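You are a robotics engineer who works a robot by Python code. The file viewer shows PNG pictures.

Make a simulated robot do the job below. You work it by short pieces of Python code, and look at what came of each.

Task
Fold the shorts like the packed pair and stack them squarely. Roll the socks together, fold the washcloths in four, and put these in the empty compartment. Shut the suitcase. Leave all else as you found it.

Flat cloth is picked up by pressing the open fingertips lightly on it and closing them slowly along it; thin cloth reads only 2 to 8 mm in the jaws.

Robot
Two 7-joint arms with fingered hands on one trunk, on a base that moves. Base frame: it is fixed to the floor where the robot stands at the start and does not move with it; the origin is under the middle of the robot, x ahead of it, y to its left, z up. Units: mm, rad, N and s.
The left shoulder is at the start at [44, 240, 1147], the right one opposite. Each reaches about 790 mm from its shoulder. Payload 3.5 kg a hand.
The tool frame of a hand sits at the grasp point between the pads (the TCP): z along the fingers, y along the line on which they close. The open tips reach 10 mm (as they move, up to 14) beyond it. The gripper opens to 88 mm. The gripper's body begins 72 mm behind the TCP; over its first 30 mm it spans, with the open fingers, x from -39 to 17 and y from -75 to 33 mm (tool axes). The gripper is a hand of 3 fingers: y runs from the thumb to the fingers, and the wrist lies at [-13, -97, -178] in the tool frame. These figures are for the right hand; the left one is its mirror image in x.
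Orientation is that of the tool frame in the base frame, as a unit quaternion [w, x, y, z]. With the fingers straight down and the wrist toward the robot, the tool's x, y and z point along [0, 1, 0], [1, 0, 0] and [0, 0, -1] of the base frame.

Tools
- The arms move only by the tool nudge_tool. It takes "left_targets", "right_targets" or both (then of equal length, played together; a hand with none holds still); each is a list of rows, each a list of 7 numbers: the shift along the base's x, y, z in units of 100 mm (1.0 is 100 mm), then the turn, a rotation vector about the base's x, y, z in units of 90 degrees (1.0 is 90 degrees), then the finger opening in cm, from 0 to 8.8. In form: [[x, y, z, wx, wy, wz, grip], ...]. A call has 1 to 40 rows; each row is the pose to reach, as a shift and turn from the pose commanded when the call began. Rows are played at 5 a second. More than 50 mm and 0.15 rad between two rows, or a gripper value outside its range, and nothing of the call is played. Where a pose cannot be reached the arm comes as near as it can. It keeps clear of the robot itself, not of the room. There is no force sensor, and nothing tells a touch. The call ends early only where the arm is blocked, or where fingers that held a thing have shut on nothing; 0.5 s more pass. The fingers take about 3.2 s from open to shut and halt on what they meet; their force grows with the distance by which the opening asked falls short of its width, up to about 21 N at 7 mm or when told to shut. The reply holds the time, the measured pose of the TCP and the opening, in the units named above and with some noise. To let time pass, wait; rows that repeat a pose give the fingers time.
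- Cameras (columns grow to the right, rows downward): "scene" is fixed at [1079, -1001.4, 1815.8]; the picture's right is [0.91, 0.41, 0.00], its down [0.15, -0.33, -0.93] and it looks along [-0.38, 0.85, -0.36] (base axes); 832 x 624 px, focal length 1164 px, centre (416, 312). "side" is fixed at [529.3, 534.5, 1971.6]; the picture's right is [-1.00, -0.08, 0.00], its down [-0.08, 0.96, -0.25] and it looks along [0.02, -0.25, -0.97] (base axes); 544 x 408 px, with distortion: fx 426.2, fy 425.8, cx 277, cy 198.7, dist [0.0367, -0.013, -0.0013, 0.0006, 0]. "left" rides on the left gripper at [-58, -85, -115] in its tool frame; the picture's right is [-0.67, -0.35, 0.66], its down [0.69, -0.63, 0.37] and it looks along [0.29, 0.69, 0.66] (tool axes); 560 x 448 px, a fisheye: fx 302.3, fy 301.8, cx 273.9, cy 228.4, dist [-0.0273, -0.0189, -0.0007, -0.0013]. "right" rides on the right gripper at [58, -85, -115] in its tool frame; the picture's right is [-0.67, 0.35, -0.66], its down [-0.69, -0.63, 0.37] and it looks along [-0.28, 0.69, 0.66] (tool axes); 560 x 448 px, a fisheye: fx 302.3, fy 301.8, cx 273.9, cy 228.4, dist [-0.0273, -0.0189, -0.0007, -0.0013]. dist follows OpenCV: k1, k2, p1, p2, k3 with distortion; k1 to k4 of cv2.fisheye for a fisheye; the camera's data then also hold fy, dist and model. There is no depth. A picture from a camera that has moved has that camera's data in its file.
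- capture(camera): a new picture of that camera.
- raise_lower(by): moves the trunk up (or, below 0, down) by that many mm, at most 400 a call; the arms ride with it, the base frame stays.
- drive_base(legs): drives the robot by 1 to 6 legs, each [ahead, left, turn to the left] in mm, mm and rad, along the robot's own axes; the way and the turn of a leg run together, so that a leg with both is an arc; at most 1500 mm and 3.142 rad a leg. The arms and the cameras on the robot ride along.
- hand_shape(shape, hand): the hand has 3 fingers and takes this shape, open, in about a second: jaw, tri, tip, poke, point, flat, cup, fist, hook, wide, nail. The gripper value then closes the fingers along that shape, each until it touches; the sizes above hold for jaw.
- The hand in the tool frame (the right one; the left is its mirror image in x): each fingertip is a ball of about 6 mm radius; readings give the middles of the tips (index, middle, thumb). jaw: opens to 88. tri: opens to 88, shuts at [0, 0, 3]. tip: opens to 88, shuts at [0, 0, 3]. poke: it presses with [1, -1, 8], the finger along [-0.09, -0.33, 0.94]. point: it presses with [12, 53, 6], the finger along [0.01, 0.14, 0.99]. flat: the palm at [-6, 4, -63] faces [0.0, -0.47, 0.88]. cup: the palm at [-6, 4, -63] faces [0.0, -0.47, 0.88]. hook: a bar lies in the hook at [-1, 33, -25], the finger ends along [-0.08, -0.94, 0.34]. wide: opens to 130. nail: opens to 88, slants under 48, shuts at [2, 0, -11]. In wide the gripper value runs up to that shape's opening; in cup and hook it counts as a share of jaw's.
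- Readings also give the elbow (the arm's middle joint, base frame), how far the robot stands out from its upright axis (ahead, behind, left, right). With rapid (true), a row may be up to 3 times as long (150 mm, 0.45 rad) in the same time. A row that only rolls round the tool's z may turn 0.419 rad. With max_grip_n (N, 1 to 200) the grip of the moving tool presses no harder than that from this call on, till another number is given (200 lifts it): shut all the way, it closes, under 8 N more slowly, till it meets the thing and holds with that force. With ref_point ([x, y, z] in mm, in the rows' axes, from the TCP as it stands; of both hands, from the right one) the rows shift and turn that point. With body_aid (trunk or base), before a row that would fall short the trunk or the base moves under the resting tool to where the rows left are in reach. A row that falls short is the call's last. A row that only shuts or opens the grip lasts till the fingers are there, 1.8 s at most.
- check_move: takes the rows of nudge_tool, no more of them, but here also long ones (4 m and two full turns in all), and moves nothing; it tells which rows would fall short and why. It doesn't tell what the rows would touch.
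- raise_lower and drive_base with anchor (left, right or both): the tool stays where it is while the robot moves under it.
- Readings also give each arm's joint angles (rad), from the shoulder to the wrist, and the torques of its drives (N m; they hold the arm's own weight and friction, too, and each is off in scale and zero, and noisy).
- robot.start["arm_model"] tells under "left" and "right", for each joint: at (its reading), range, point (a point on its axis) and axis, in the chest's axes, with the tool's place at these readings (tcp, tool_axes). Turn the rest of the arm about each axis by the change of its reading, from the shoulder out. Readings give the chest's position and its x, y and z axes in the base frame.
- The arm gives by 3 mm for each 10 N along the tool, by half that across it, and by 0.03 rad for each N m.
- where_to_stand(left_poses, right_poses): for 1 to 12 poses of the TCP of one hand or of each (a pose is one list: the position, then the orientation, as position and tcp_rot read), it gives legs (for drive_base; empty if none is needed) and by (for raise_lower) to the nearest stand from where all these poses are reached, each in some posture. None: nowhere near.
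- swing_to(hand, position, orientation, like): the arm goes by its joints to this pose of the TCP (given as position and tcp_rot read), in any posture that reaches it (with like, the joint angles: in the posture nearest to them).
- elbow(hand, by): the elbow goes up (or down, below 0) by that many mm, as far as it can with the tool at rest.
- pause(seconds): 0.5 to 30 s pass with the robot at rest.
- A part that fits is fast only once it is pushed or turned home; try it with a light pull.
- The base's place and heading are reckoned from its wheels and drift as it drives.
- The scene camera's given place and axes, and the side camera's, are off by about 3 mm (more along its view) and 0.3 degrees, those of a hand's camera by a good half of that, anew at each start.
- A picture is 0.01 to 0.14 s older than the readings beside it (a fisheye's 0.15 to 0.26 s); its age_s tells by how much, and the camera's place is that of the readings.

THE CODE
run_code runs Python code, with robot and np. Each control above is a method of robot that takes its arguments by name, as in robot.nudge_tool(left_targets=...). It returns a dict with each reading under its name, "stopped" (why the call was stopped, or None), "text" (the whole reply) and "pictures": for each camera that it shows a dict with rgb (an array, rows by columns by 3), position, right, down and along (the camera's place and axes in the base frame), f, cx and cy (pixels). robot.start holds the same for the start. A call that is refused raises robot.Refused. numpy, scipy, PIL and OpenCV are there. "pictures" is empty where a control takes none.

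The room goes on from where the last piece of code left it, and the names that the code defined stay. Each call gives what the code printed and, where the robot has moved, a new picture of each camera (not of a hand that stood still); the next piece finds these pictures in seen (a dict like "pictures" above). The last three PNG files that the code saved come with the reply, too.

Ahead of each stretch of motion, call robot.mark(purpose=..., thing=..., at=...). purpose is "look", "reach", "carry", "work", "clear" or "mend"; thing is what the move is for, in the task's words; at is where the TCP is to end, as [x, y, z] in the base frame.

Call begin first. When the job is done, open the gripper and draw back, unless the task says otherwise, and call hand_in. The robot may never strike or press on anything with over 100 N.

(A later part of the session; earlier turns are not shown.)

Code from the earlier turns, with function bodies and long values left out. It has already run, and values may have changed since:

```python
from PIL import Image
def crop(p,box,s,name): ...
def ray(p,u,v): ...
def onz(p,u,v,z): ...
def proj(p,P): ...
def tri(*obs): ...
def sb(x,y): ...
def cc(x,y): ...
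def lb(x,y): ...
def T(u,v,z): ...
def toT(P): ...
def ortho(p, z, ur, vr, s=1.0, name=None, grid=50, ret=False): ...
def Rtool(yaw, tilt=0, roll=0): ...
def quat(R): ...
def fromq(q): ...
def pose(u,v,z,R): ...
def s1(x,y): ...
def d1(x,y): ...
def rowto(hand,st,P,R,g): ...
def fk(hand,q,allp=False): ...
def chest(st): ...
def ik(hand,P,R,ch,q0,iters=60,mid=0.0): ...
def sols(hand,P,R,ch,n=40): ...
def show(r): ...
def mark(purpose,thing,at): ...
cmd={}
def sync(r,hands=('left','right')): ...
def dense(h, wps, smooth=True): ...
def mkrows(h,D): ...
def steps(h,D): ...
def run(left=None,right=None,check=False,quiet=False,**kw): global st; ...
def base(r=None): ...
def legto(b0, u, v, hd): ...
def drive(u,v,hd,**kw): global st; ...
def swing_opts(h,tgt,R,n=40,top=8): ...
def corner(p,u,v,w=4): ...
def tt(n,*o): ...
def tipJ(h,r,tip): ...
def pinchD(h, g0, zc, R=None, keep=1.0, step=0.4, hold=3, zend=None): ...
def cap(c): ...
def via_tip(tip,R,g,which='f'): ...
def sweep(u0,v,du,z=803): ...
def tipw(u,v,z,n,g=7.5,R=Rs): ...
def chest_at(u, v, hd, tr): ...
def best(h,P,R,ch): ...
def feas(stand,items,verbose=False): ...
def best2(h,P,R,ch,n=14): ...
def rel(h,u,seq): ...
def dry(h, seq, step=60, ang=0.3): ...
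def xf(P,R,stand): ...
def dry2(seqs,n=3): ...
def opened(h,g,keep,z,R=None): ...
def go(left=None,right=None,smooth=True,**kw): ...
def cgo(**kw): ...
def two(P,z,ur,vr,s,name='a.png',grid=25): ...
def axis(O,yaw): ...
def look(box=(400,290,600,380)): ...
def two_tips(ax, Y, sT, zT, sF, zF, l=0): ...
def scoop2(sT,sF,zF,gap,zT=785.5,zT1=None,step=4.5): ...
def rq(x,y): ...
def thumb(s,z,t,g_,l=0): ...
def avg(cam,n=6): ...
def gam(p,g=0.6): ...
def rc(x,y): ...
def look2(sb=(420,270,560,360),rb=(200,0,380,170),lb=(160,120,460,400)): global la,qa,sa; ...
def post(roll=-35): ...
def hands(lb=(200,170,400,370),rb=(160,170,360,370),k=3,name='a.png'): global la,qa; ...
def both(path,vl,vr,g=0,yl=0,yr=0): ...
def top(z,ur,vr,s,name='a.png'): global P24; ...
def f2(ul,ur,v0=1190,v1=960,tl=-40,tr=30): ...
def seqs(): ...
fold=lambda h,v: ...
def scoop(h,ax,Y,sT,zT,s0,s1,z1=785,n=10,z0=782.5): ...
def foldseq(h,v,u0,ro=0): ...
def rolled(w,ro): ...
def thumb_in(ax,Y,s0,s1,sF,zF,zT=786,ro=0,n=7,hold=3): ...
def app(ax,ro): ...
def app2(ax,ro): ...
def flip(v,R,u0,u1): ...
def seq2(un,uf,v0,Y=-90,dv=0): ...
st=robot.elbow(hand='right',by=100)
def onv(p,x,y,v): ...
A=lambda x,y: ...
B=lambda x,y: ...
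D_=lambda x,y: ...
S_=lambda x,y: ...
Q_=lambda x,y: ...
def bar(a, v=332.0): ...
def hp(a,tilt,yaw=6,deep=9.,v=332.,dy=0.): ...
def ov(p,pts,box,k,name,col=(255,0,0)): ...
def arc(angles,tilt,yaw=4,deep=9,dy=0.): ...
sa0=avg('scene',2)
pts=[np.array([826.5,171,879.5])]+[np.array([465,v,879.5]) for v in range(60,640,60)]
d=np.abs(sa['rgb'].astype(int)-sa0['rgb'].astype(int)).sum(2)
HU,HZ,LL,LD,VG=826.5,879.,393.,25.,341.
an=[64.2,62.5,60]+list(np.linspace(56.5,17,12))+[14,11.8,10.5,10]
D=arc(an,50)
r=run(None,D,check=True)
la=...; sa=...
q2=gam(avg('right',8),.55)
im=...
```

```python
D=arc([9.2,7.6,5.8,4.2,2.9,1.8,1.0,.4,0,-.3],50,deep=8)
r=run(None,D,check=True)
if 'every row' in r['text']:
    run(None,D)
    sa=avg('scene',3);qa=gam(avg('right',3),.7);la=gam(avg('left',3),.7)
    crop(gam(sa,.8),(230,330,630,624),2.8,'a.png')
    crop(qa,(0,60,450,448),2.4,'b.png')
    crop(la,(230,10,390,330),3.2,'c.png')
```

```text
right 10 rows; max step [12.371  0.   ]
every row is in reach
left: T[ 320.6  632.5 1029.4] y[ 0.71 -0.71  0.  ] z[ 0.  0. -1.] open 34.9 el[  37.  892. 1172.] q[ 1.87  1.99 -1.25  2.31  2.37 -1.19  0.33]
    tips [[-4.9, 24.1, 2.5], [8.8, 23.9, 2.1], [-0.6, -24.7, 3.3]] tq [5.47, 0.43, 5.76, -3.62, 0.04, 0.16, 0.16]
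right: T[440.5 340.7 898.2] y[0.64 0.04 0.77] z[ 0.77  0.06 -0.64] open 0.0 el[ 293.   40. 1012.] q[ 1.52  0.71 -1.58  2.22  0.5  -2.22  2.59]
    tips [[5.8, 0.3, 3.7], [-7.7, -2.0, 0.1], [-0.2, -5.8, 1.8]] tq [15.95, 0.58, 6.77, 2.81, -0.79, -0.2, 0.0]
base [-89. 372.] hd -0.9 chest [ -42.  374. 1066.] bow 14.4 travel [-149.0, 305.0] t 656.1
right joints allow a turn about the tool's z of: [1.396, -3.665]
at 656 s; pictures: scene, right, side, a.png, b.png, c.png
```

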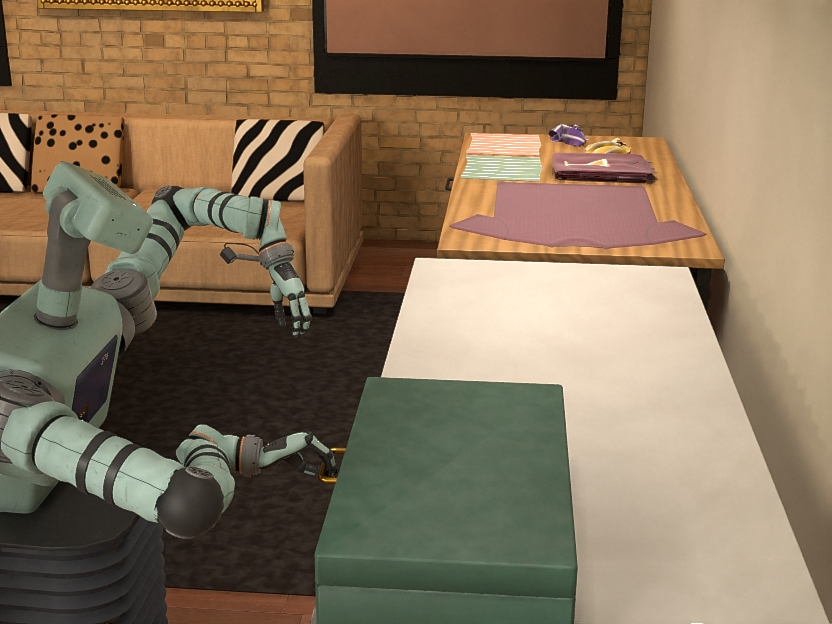

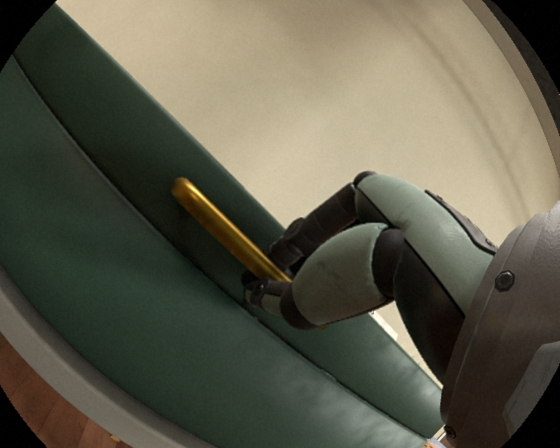

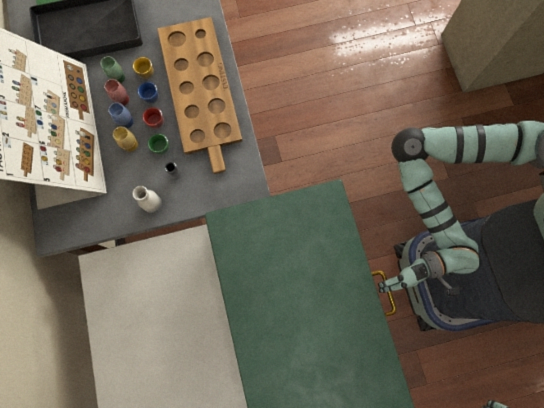

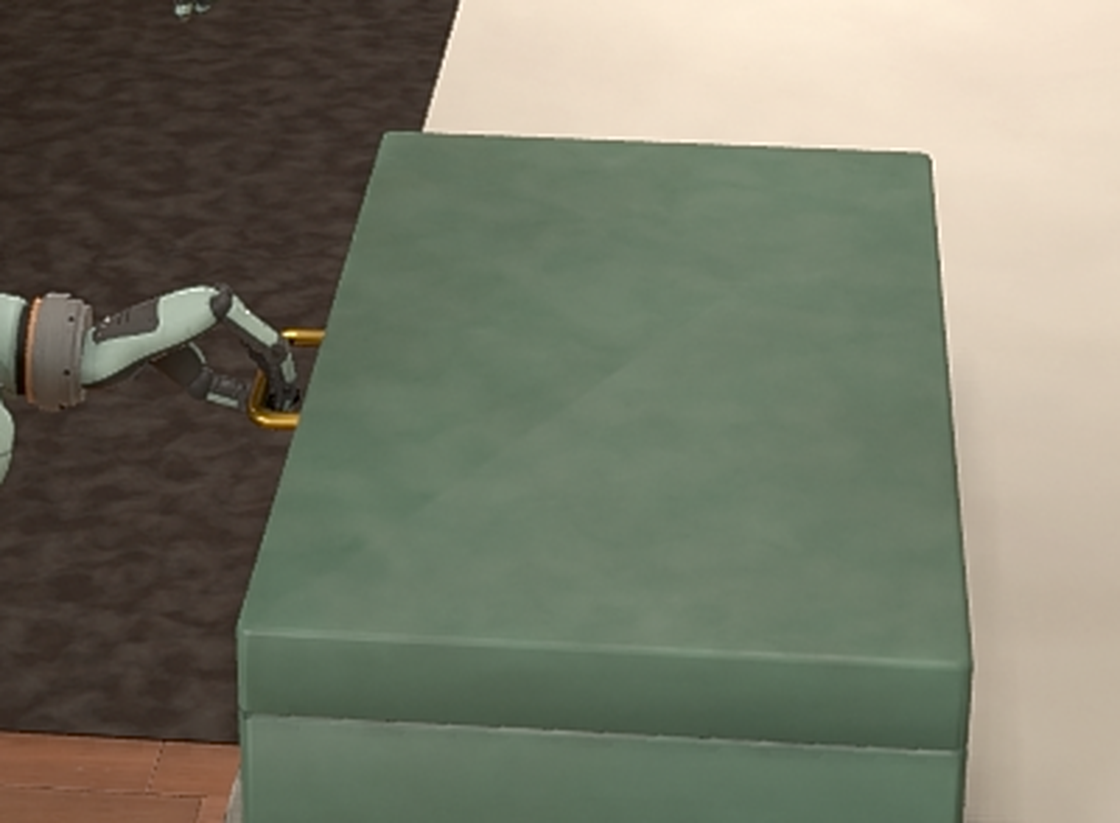

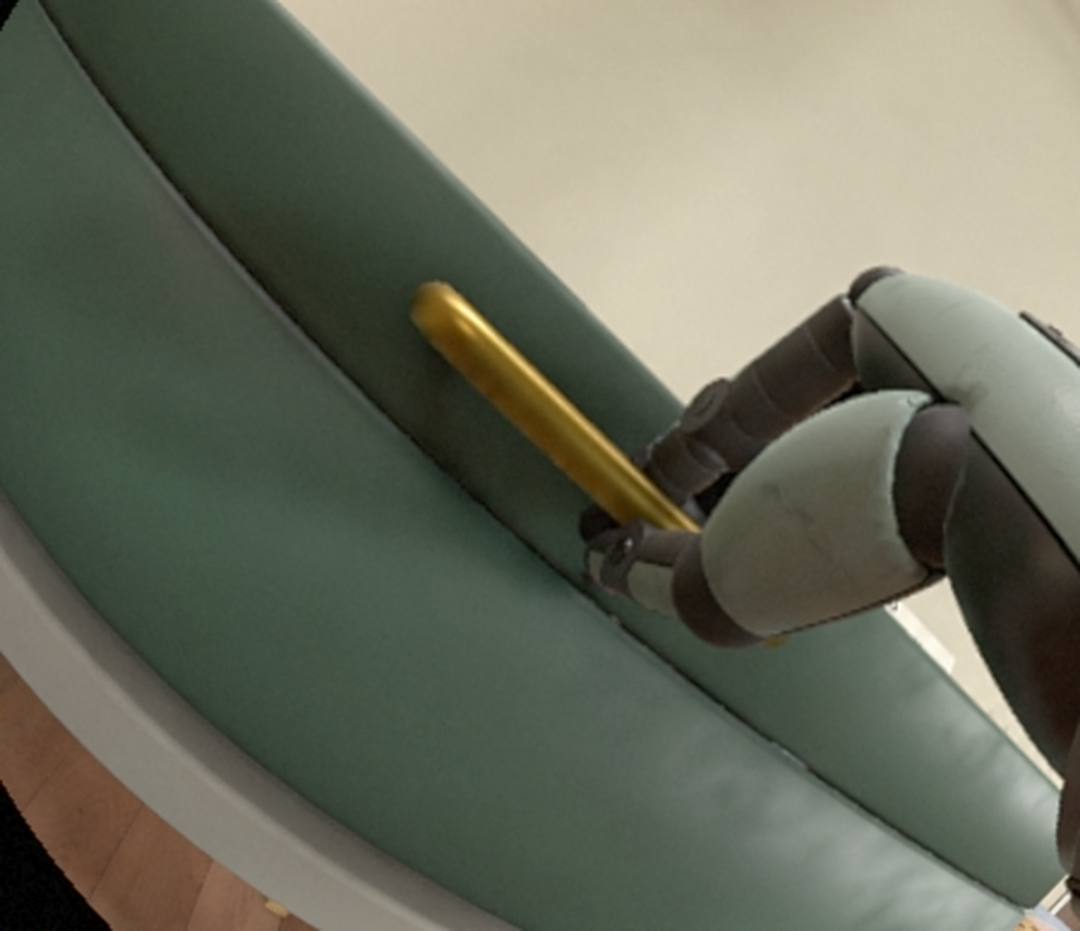

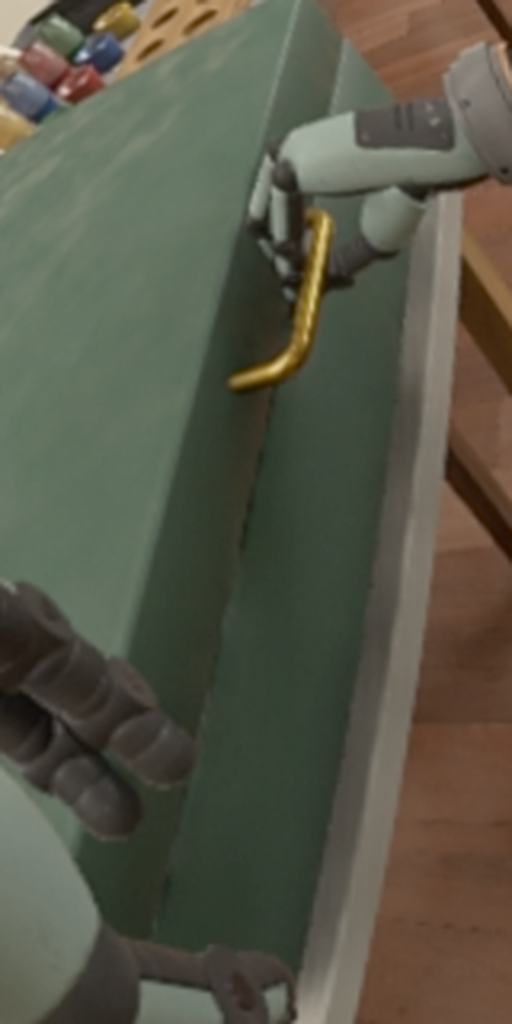

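```python
P,R,_=cmd['right'];zt=toT(R.as_matrix()[:,2]);P=P.copy()
mark('work','suitcase lid',P+[0,0,-3.5])
run(None,[(P+[0,0,-2],R,0.),(P+[0,0,-3.5],R,0.)],quiet=True);print(st['stopped'],st['right_joint torques'],toT(st['right_position']).round(1))
q1=gam(avg('right',3),.7)
P1=P+[-3,0,0]
Pe=np.array([370,290,975.])
mark('clear','suitcase lid handle',Pe)
ok=cgo(right=[(P1,R,2.8,5),(P1-35*zt,R,3.0,3),(Pe,Rtool(8,35),4.5,5)])
print(ok)
sa=avg('scene',3);qa=gam(avg('right',3),.7);la=gam(avg('left',3),.7)
crop(gam(sa,.8),(230,330,630,624),2.8,'a.png')
crop(q1,(0,60,450,448),2.4,'b.png')
```

```text
None [13.65, 0.12, 3.64, 2.28, 0.23, 0.62, -0.11] [440.4 340.7 896.8]
right 13 rows; max step [22.559  0.054]
right hand would fall short: row 12, 13 (row 12: the arm would meet the robot's body; short by 17.0 mm and 0.052 rad; the last pose is in reach with the trunk moved by 50.0 mm; with body_aid the robot looks for a place from which the rows are in reach)
False
at 657 s; pictures: scene, side, a.png, b.png
```

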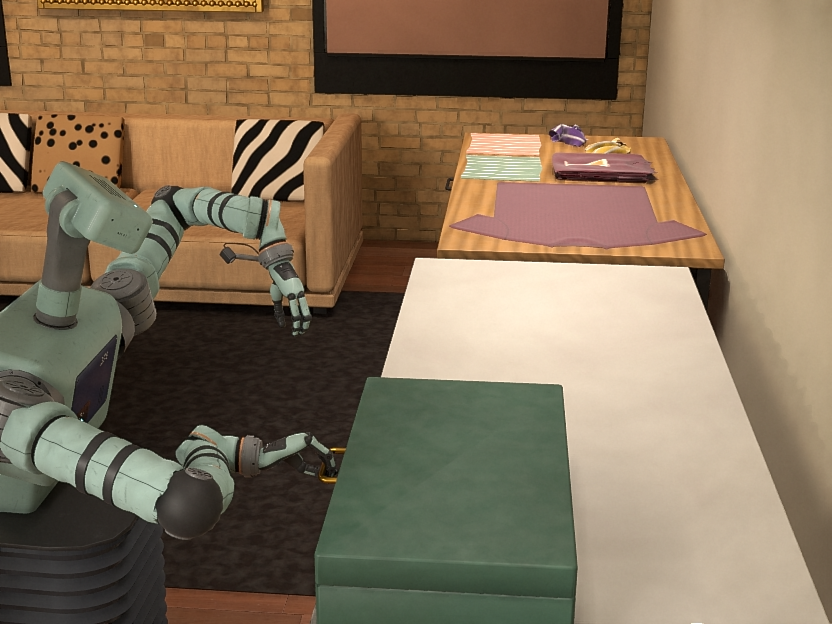

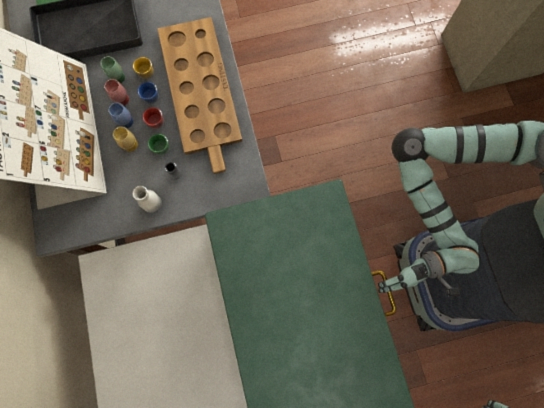

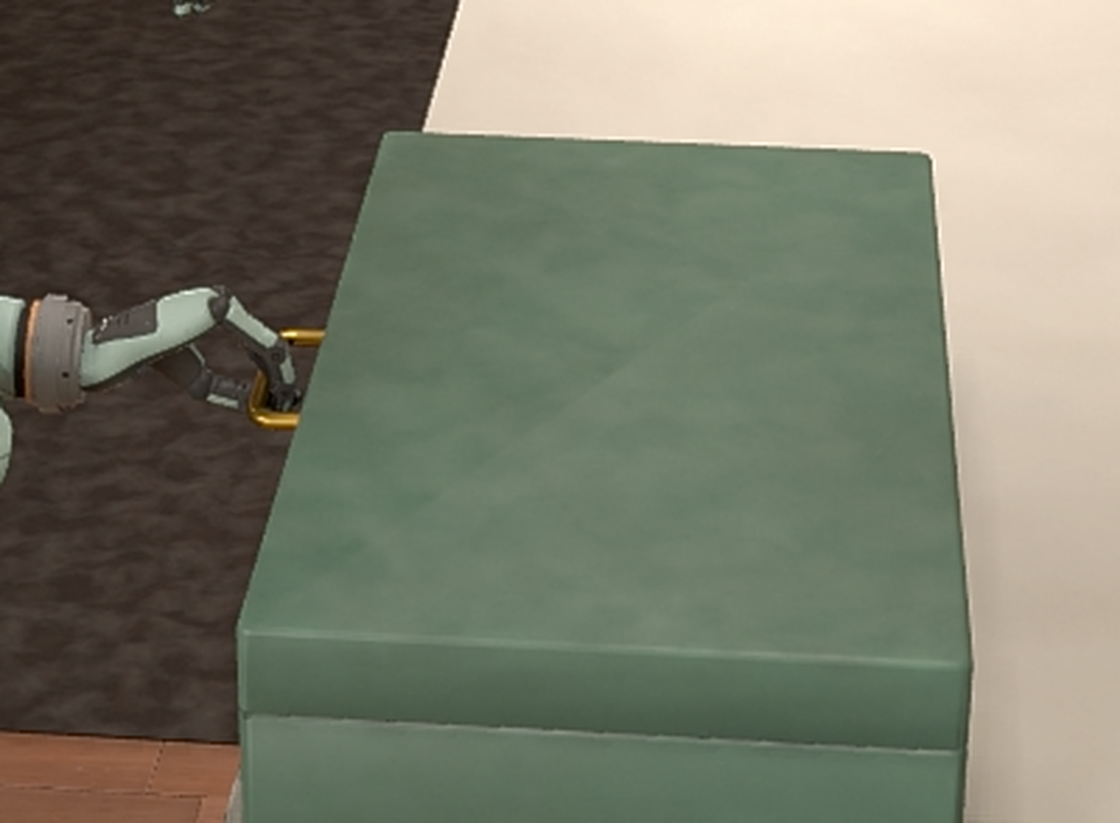

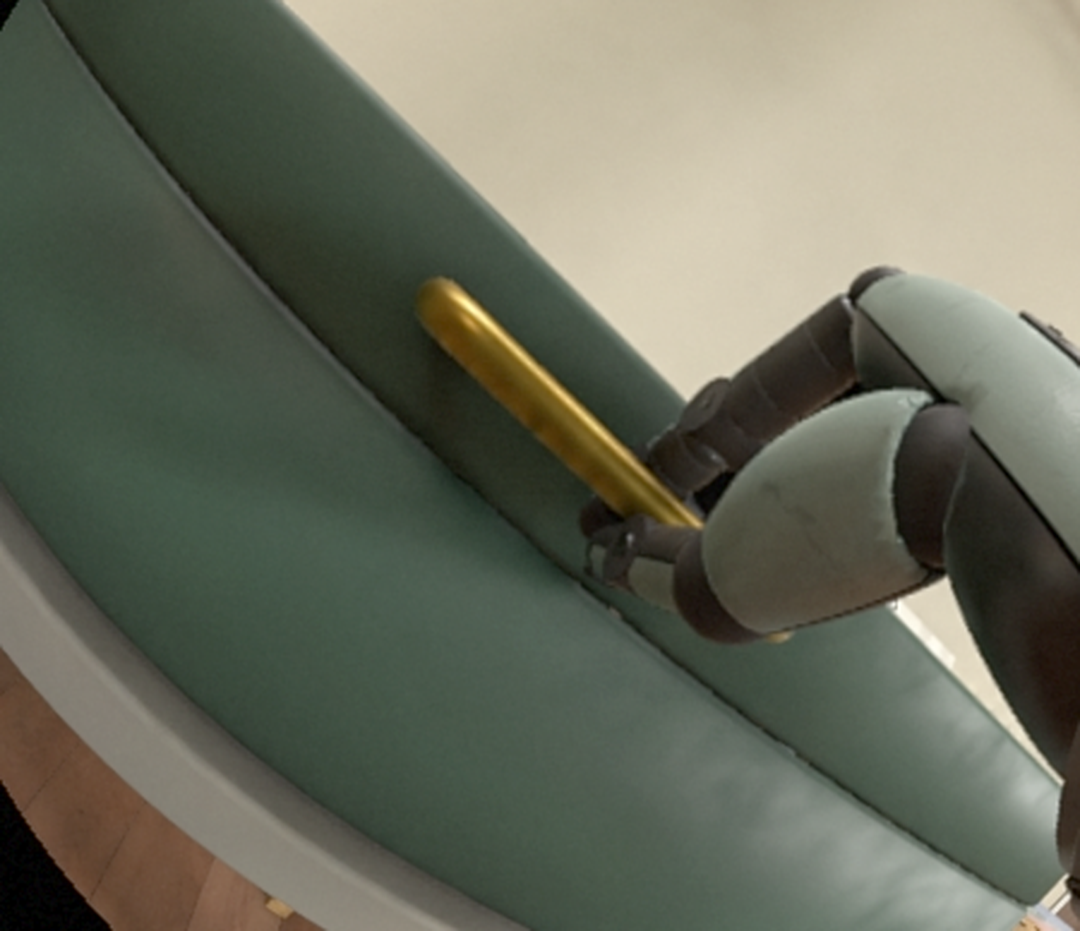

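```python
Pe=np.array([360,150,1020.])
mark('clear','suitcase lid handle',Pe)
ok=cgo(right=[(P1,R,2.8,5),(P1-33*zt,R,3.0,3),((400,280,965),Rtool(12,32),4.0,4),(Pe,Rtool(30,5),6.0,6)])
print(ok)
sa=avg('scene',4);da=avg('side',4);qa=gam(avg('right',3),.75);la=gam(avg('left',3),.75)
crop(gam(sa,.8),(230,330,630,624),2.8,'a.png')
s0=robot.start['pictures']
Image.fromarray(np.hstack([s0['scene']['rgb'],sa['rgb']])).save('b.png')
Image.fromarray(np.hstack([s0['side']['rgb'],da['rgb']])).resize((1632,612),Image.LANCZOS).save('c.png')
```

```text
right 18 rows; max step [32.489  0.094]
every row is in reach
left: T[ 319.8  631.9 1030.1] y[ 0.71 -0.71  0.  ] z[ 0.  0. -1.] open 34.9 el[  38.  892. 1172.] q[ 1.87  1.98 -1.25  2.31  2.37 -1.18  0.33]
    tips [[-4.9, 24.1, 2.5], [8.8, 23.9, 2.1], [-0.6, -24.7, 3.3]] tq [5.23, 0.52, 5.57, -3.25, -0.02, 0.21, 0.11]
right: T[ 360.7  150.7 1019.2] y[0.86 0.5  0.09] z[ 0.08  0.05 -1.  ] open 60.3 el[ 172. -109.  998.] q[ 0.96  1.14  0.01  2.29  2.08 -2.05  1.22]
    tips [[5.5, 36.7, 4.0], [-9.1, 36.3, 3.9], [-0.5, -36.9, 3.5]] tq [12.52, 7.05, 5.01, -1.25, -0.14, 0.21, 0.01]
base [-89. 372.] hd -0.9 chest [ -44.  374. 1066.] bow 14.2 travel [-149.0, 305.0] t 663.0
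right joints allow a turn about the tool's z of: [1.222, -1.396]
True
at 663 s; pictures: scene, right, side, a.png, b.png, c.png
```

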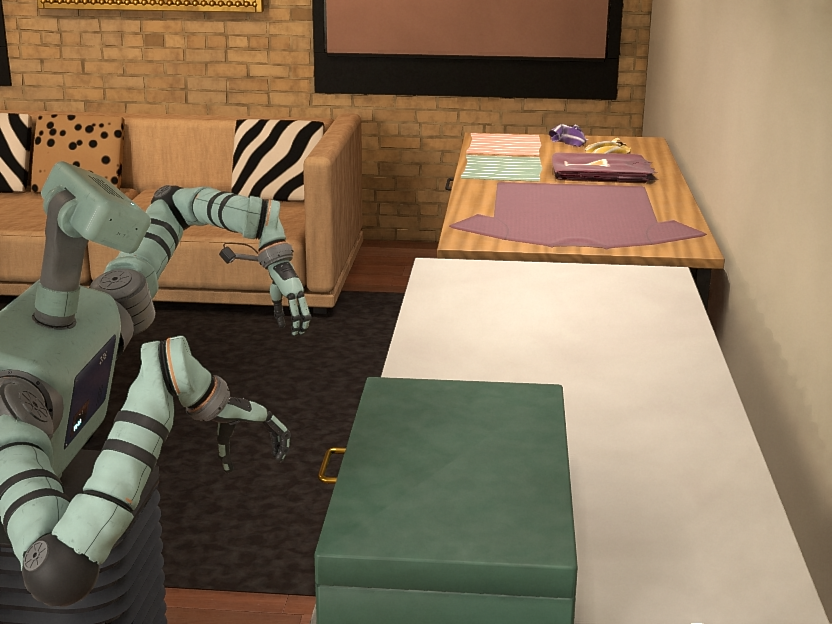

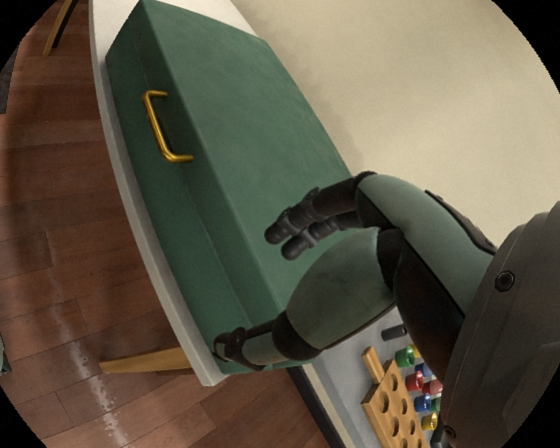

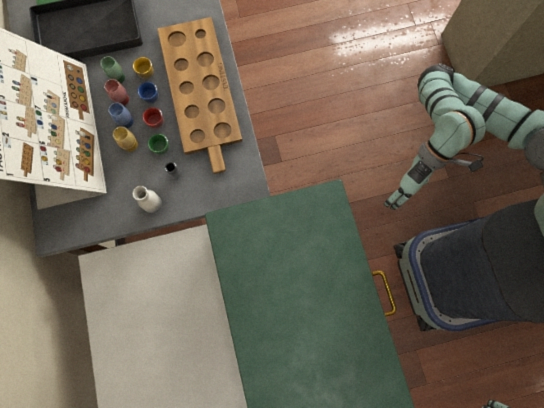

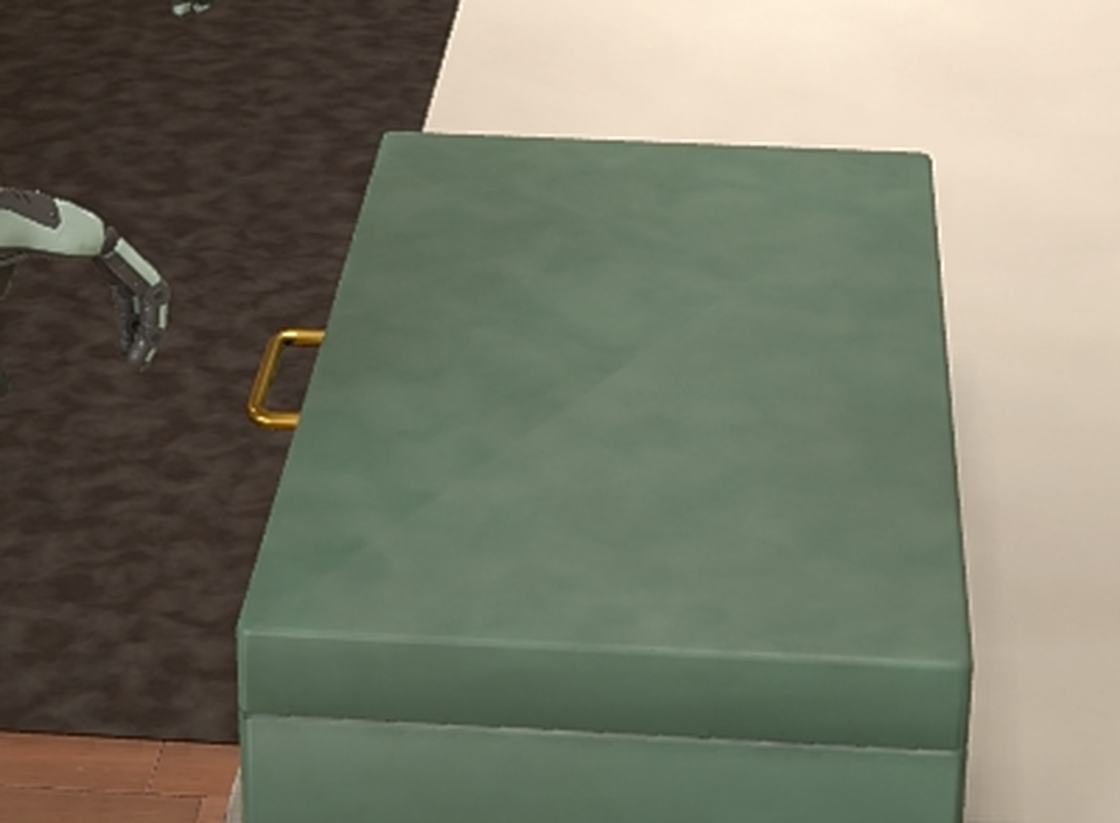

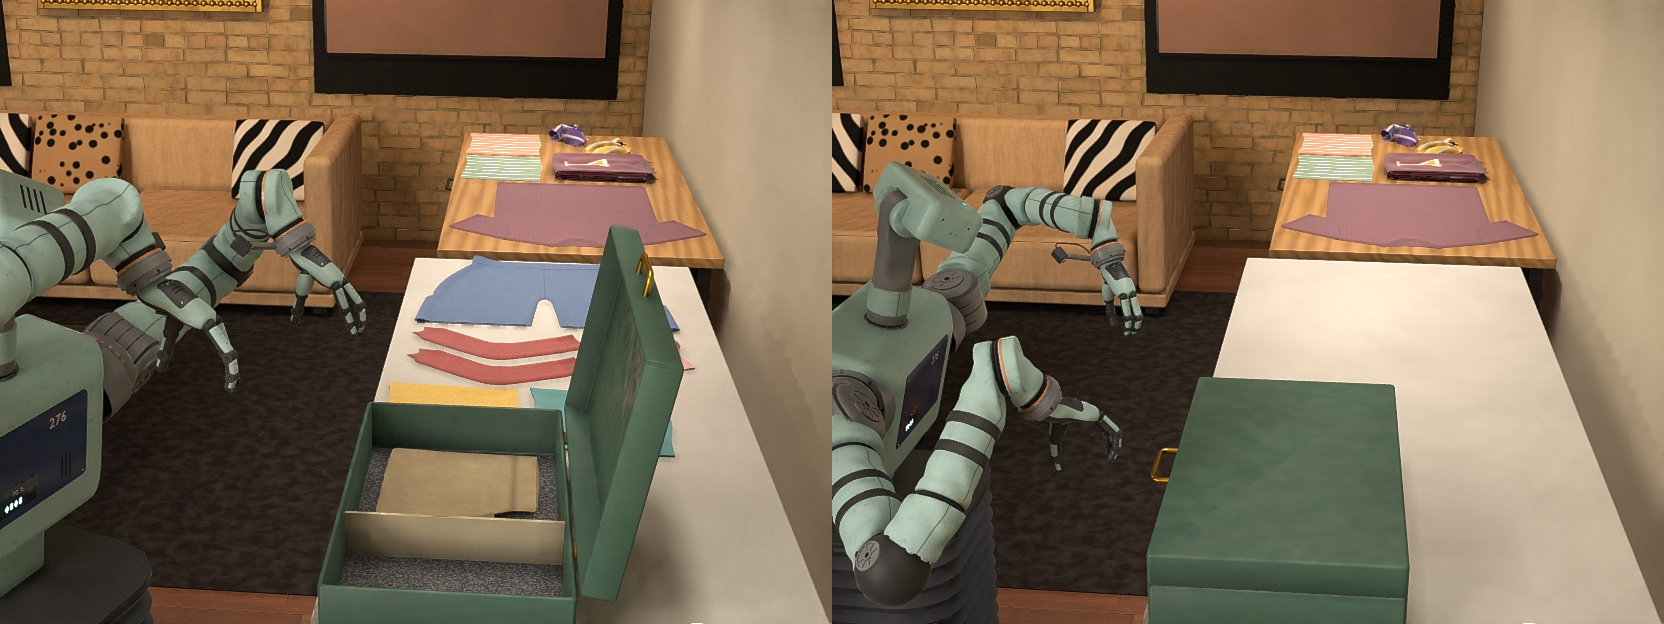

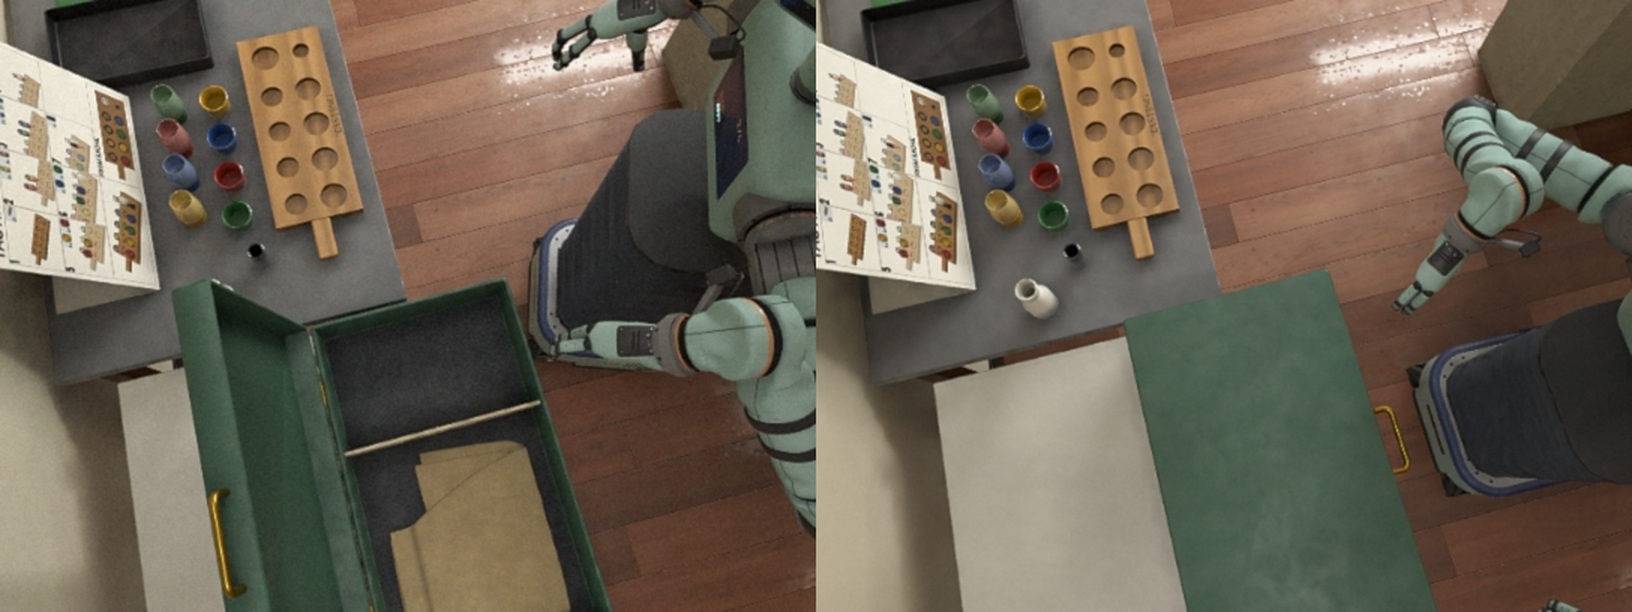

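Request:
hand_in()

```text
Handed in.
```

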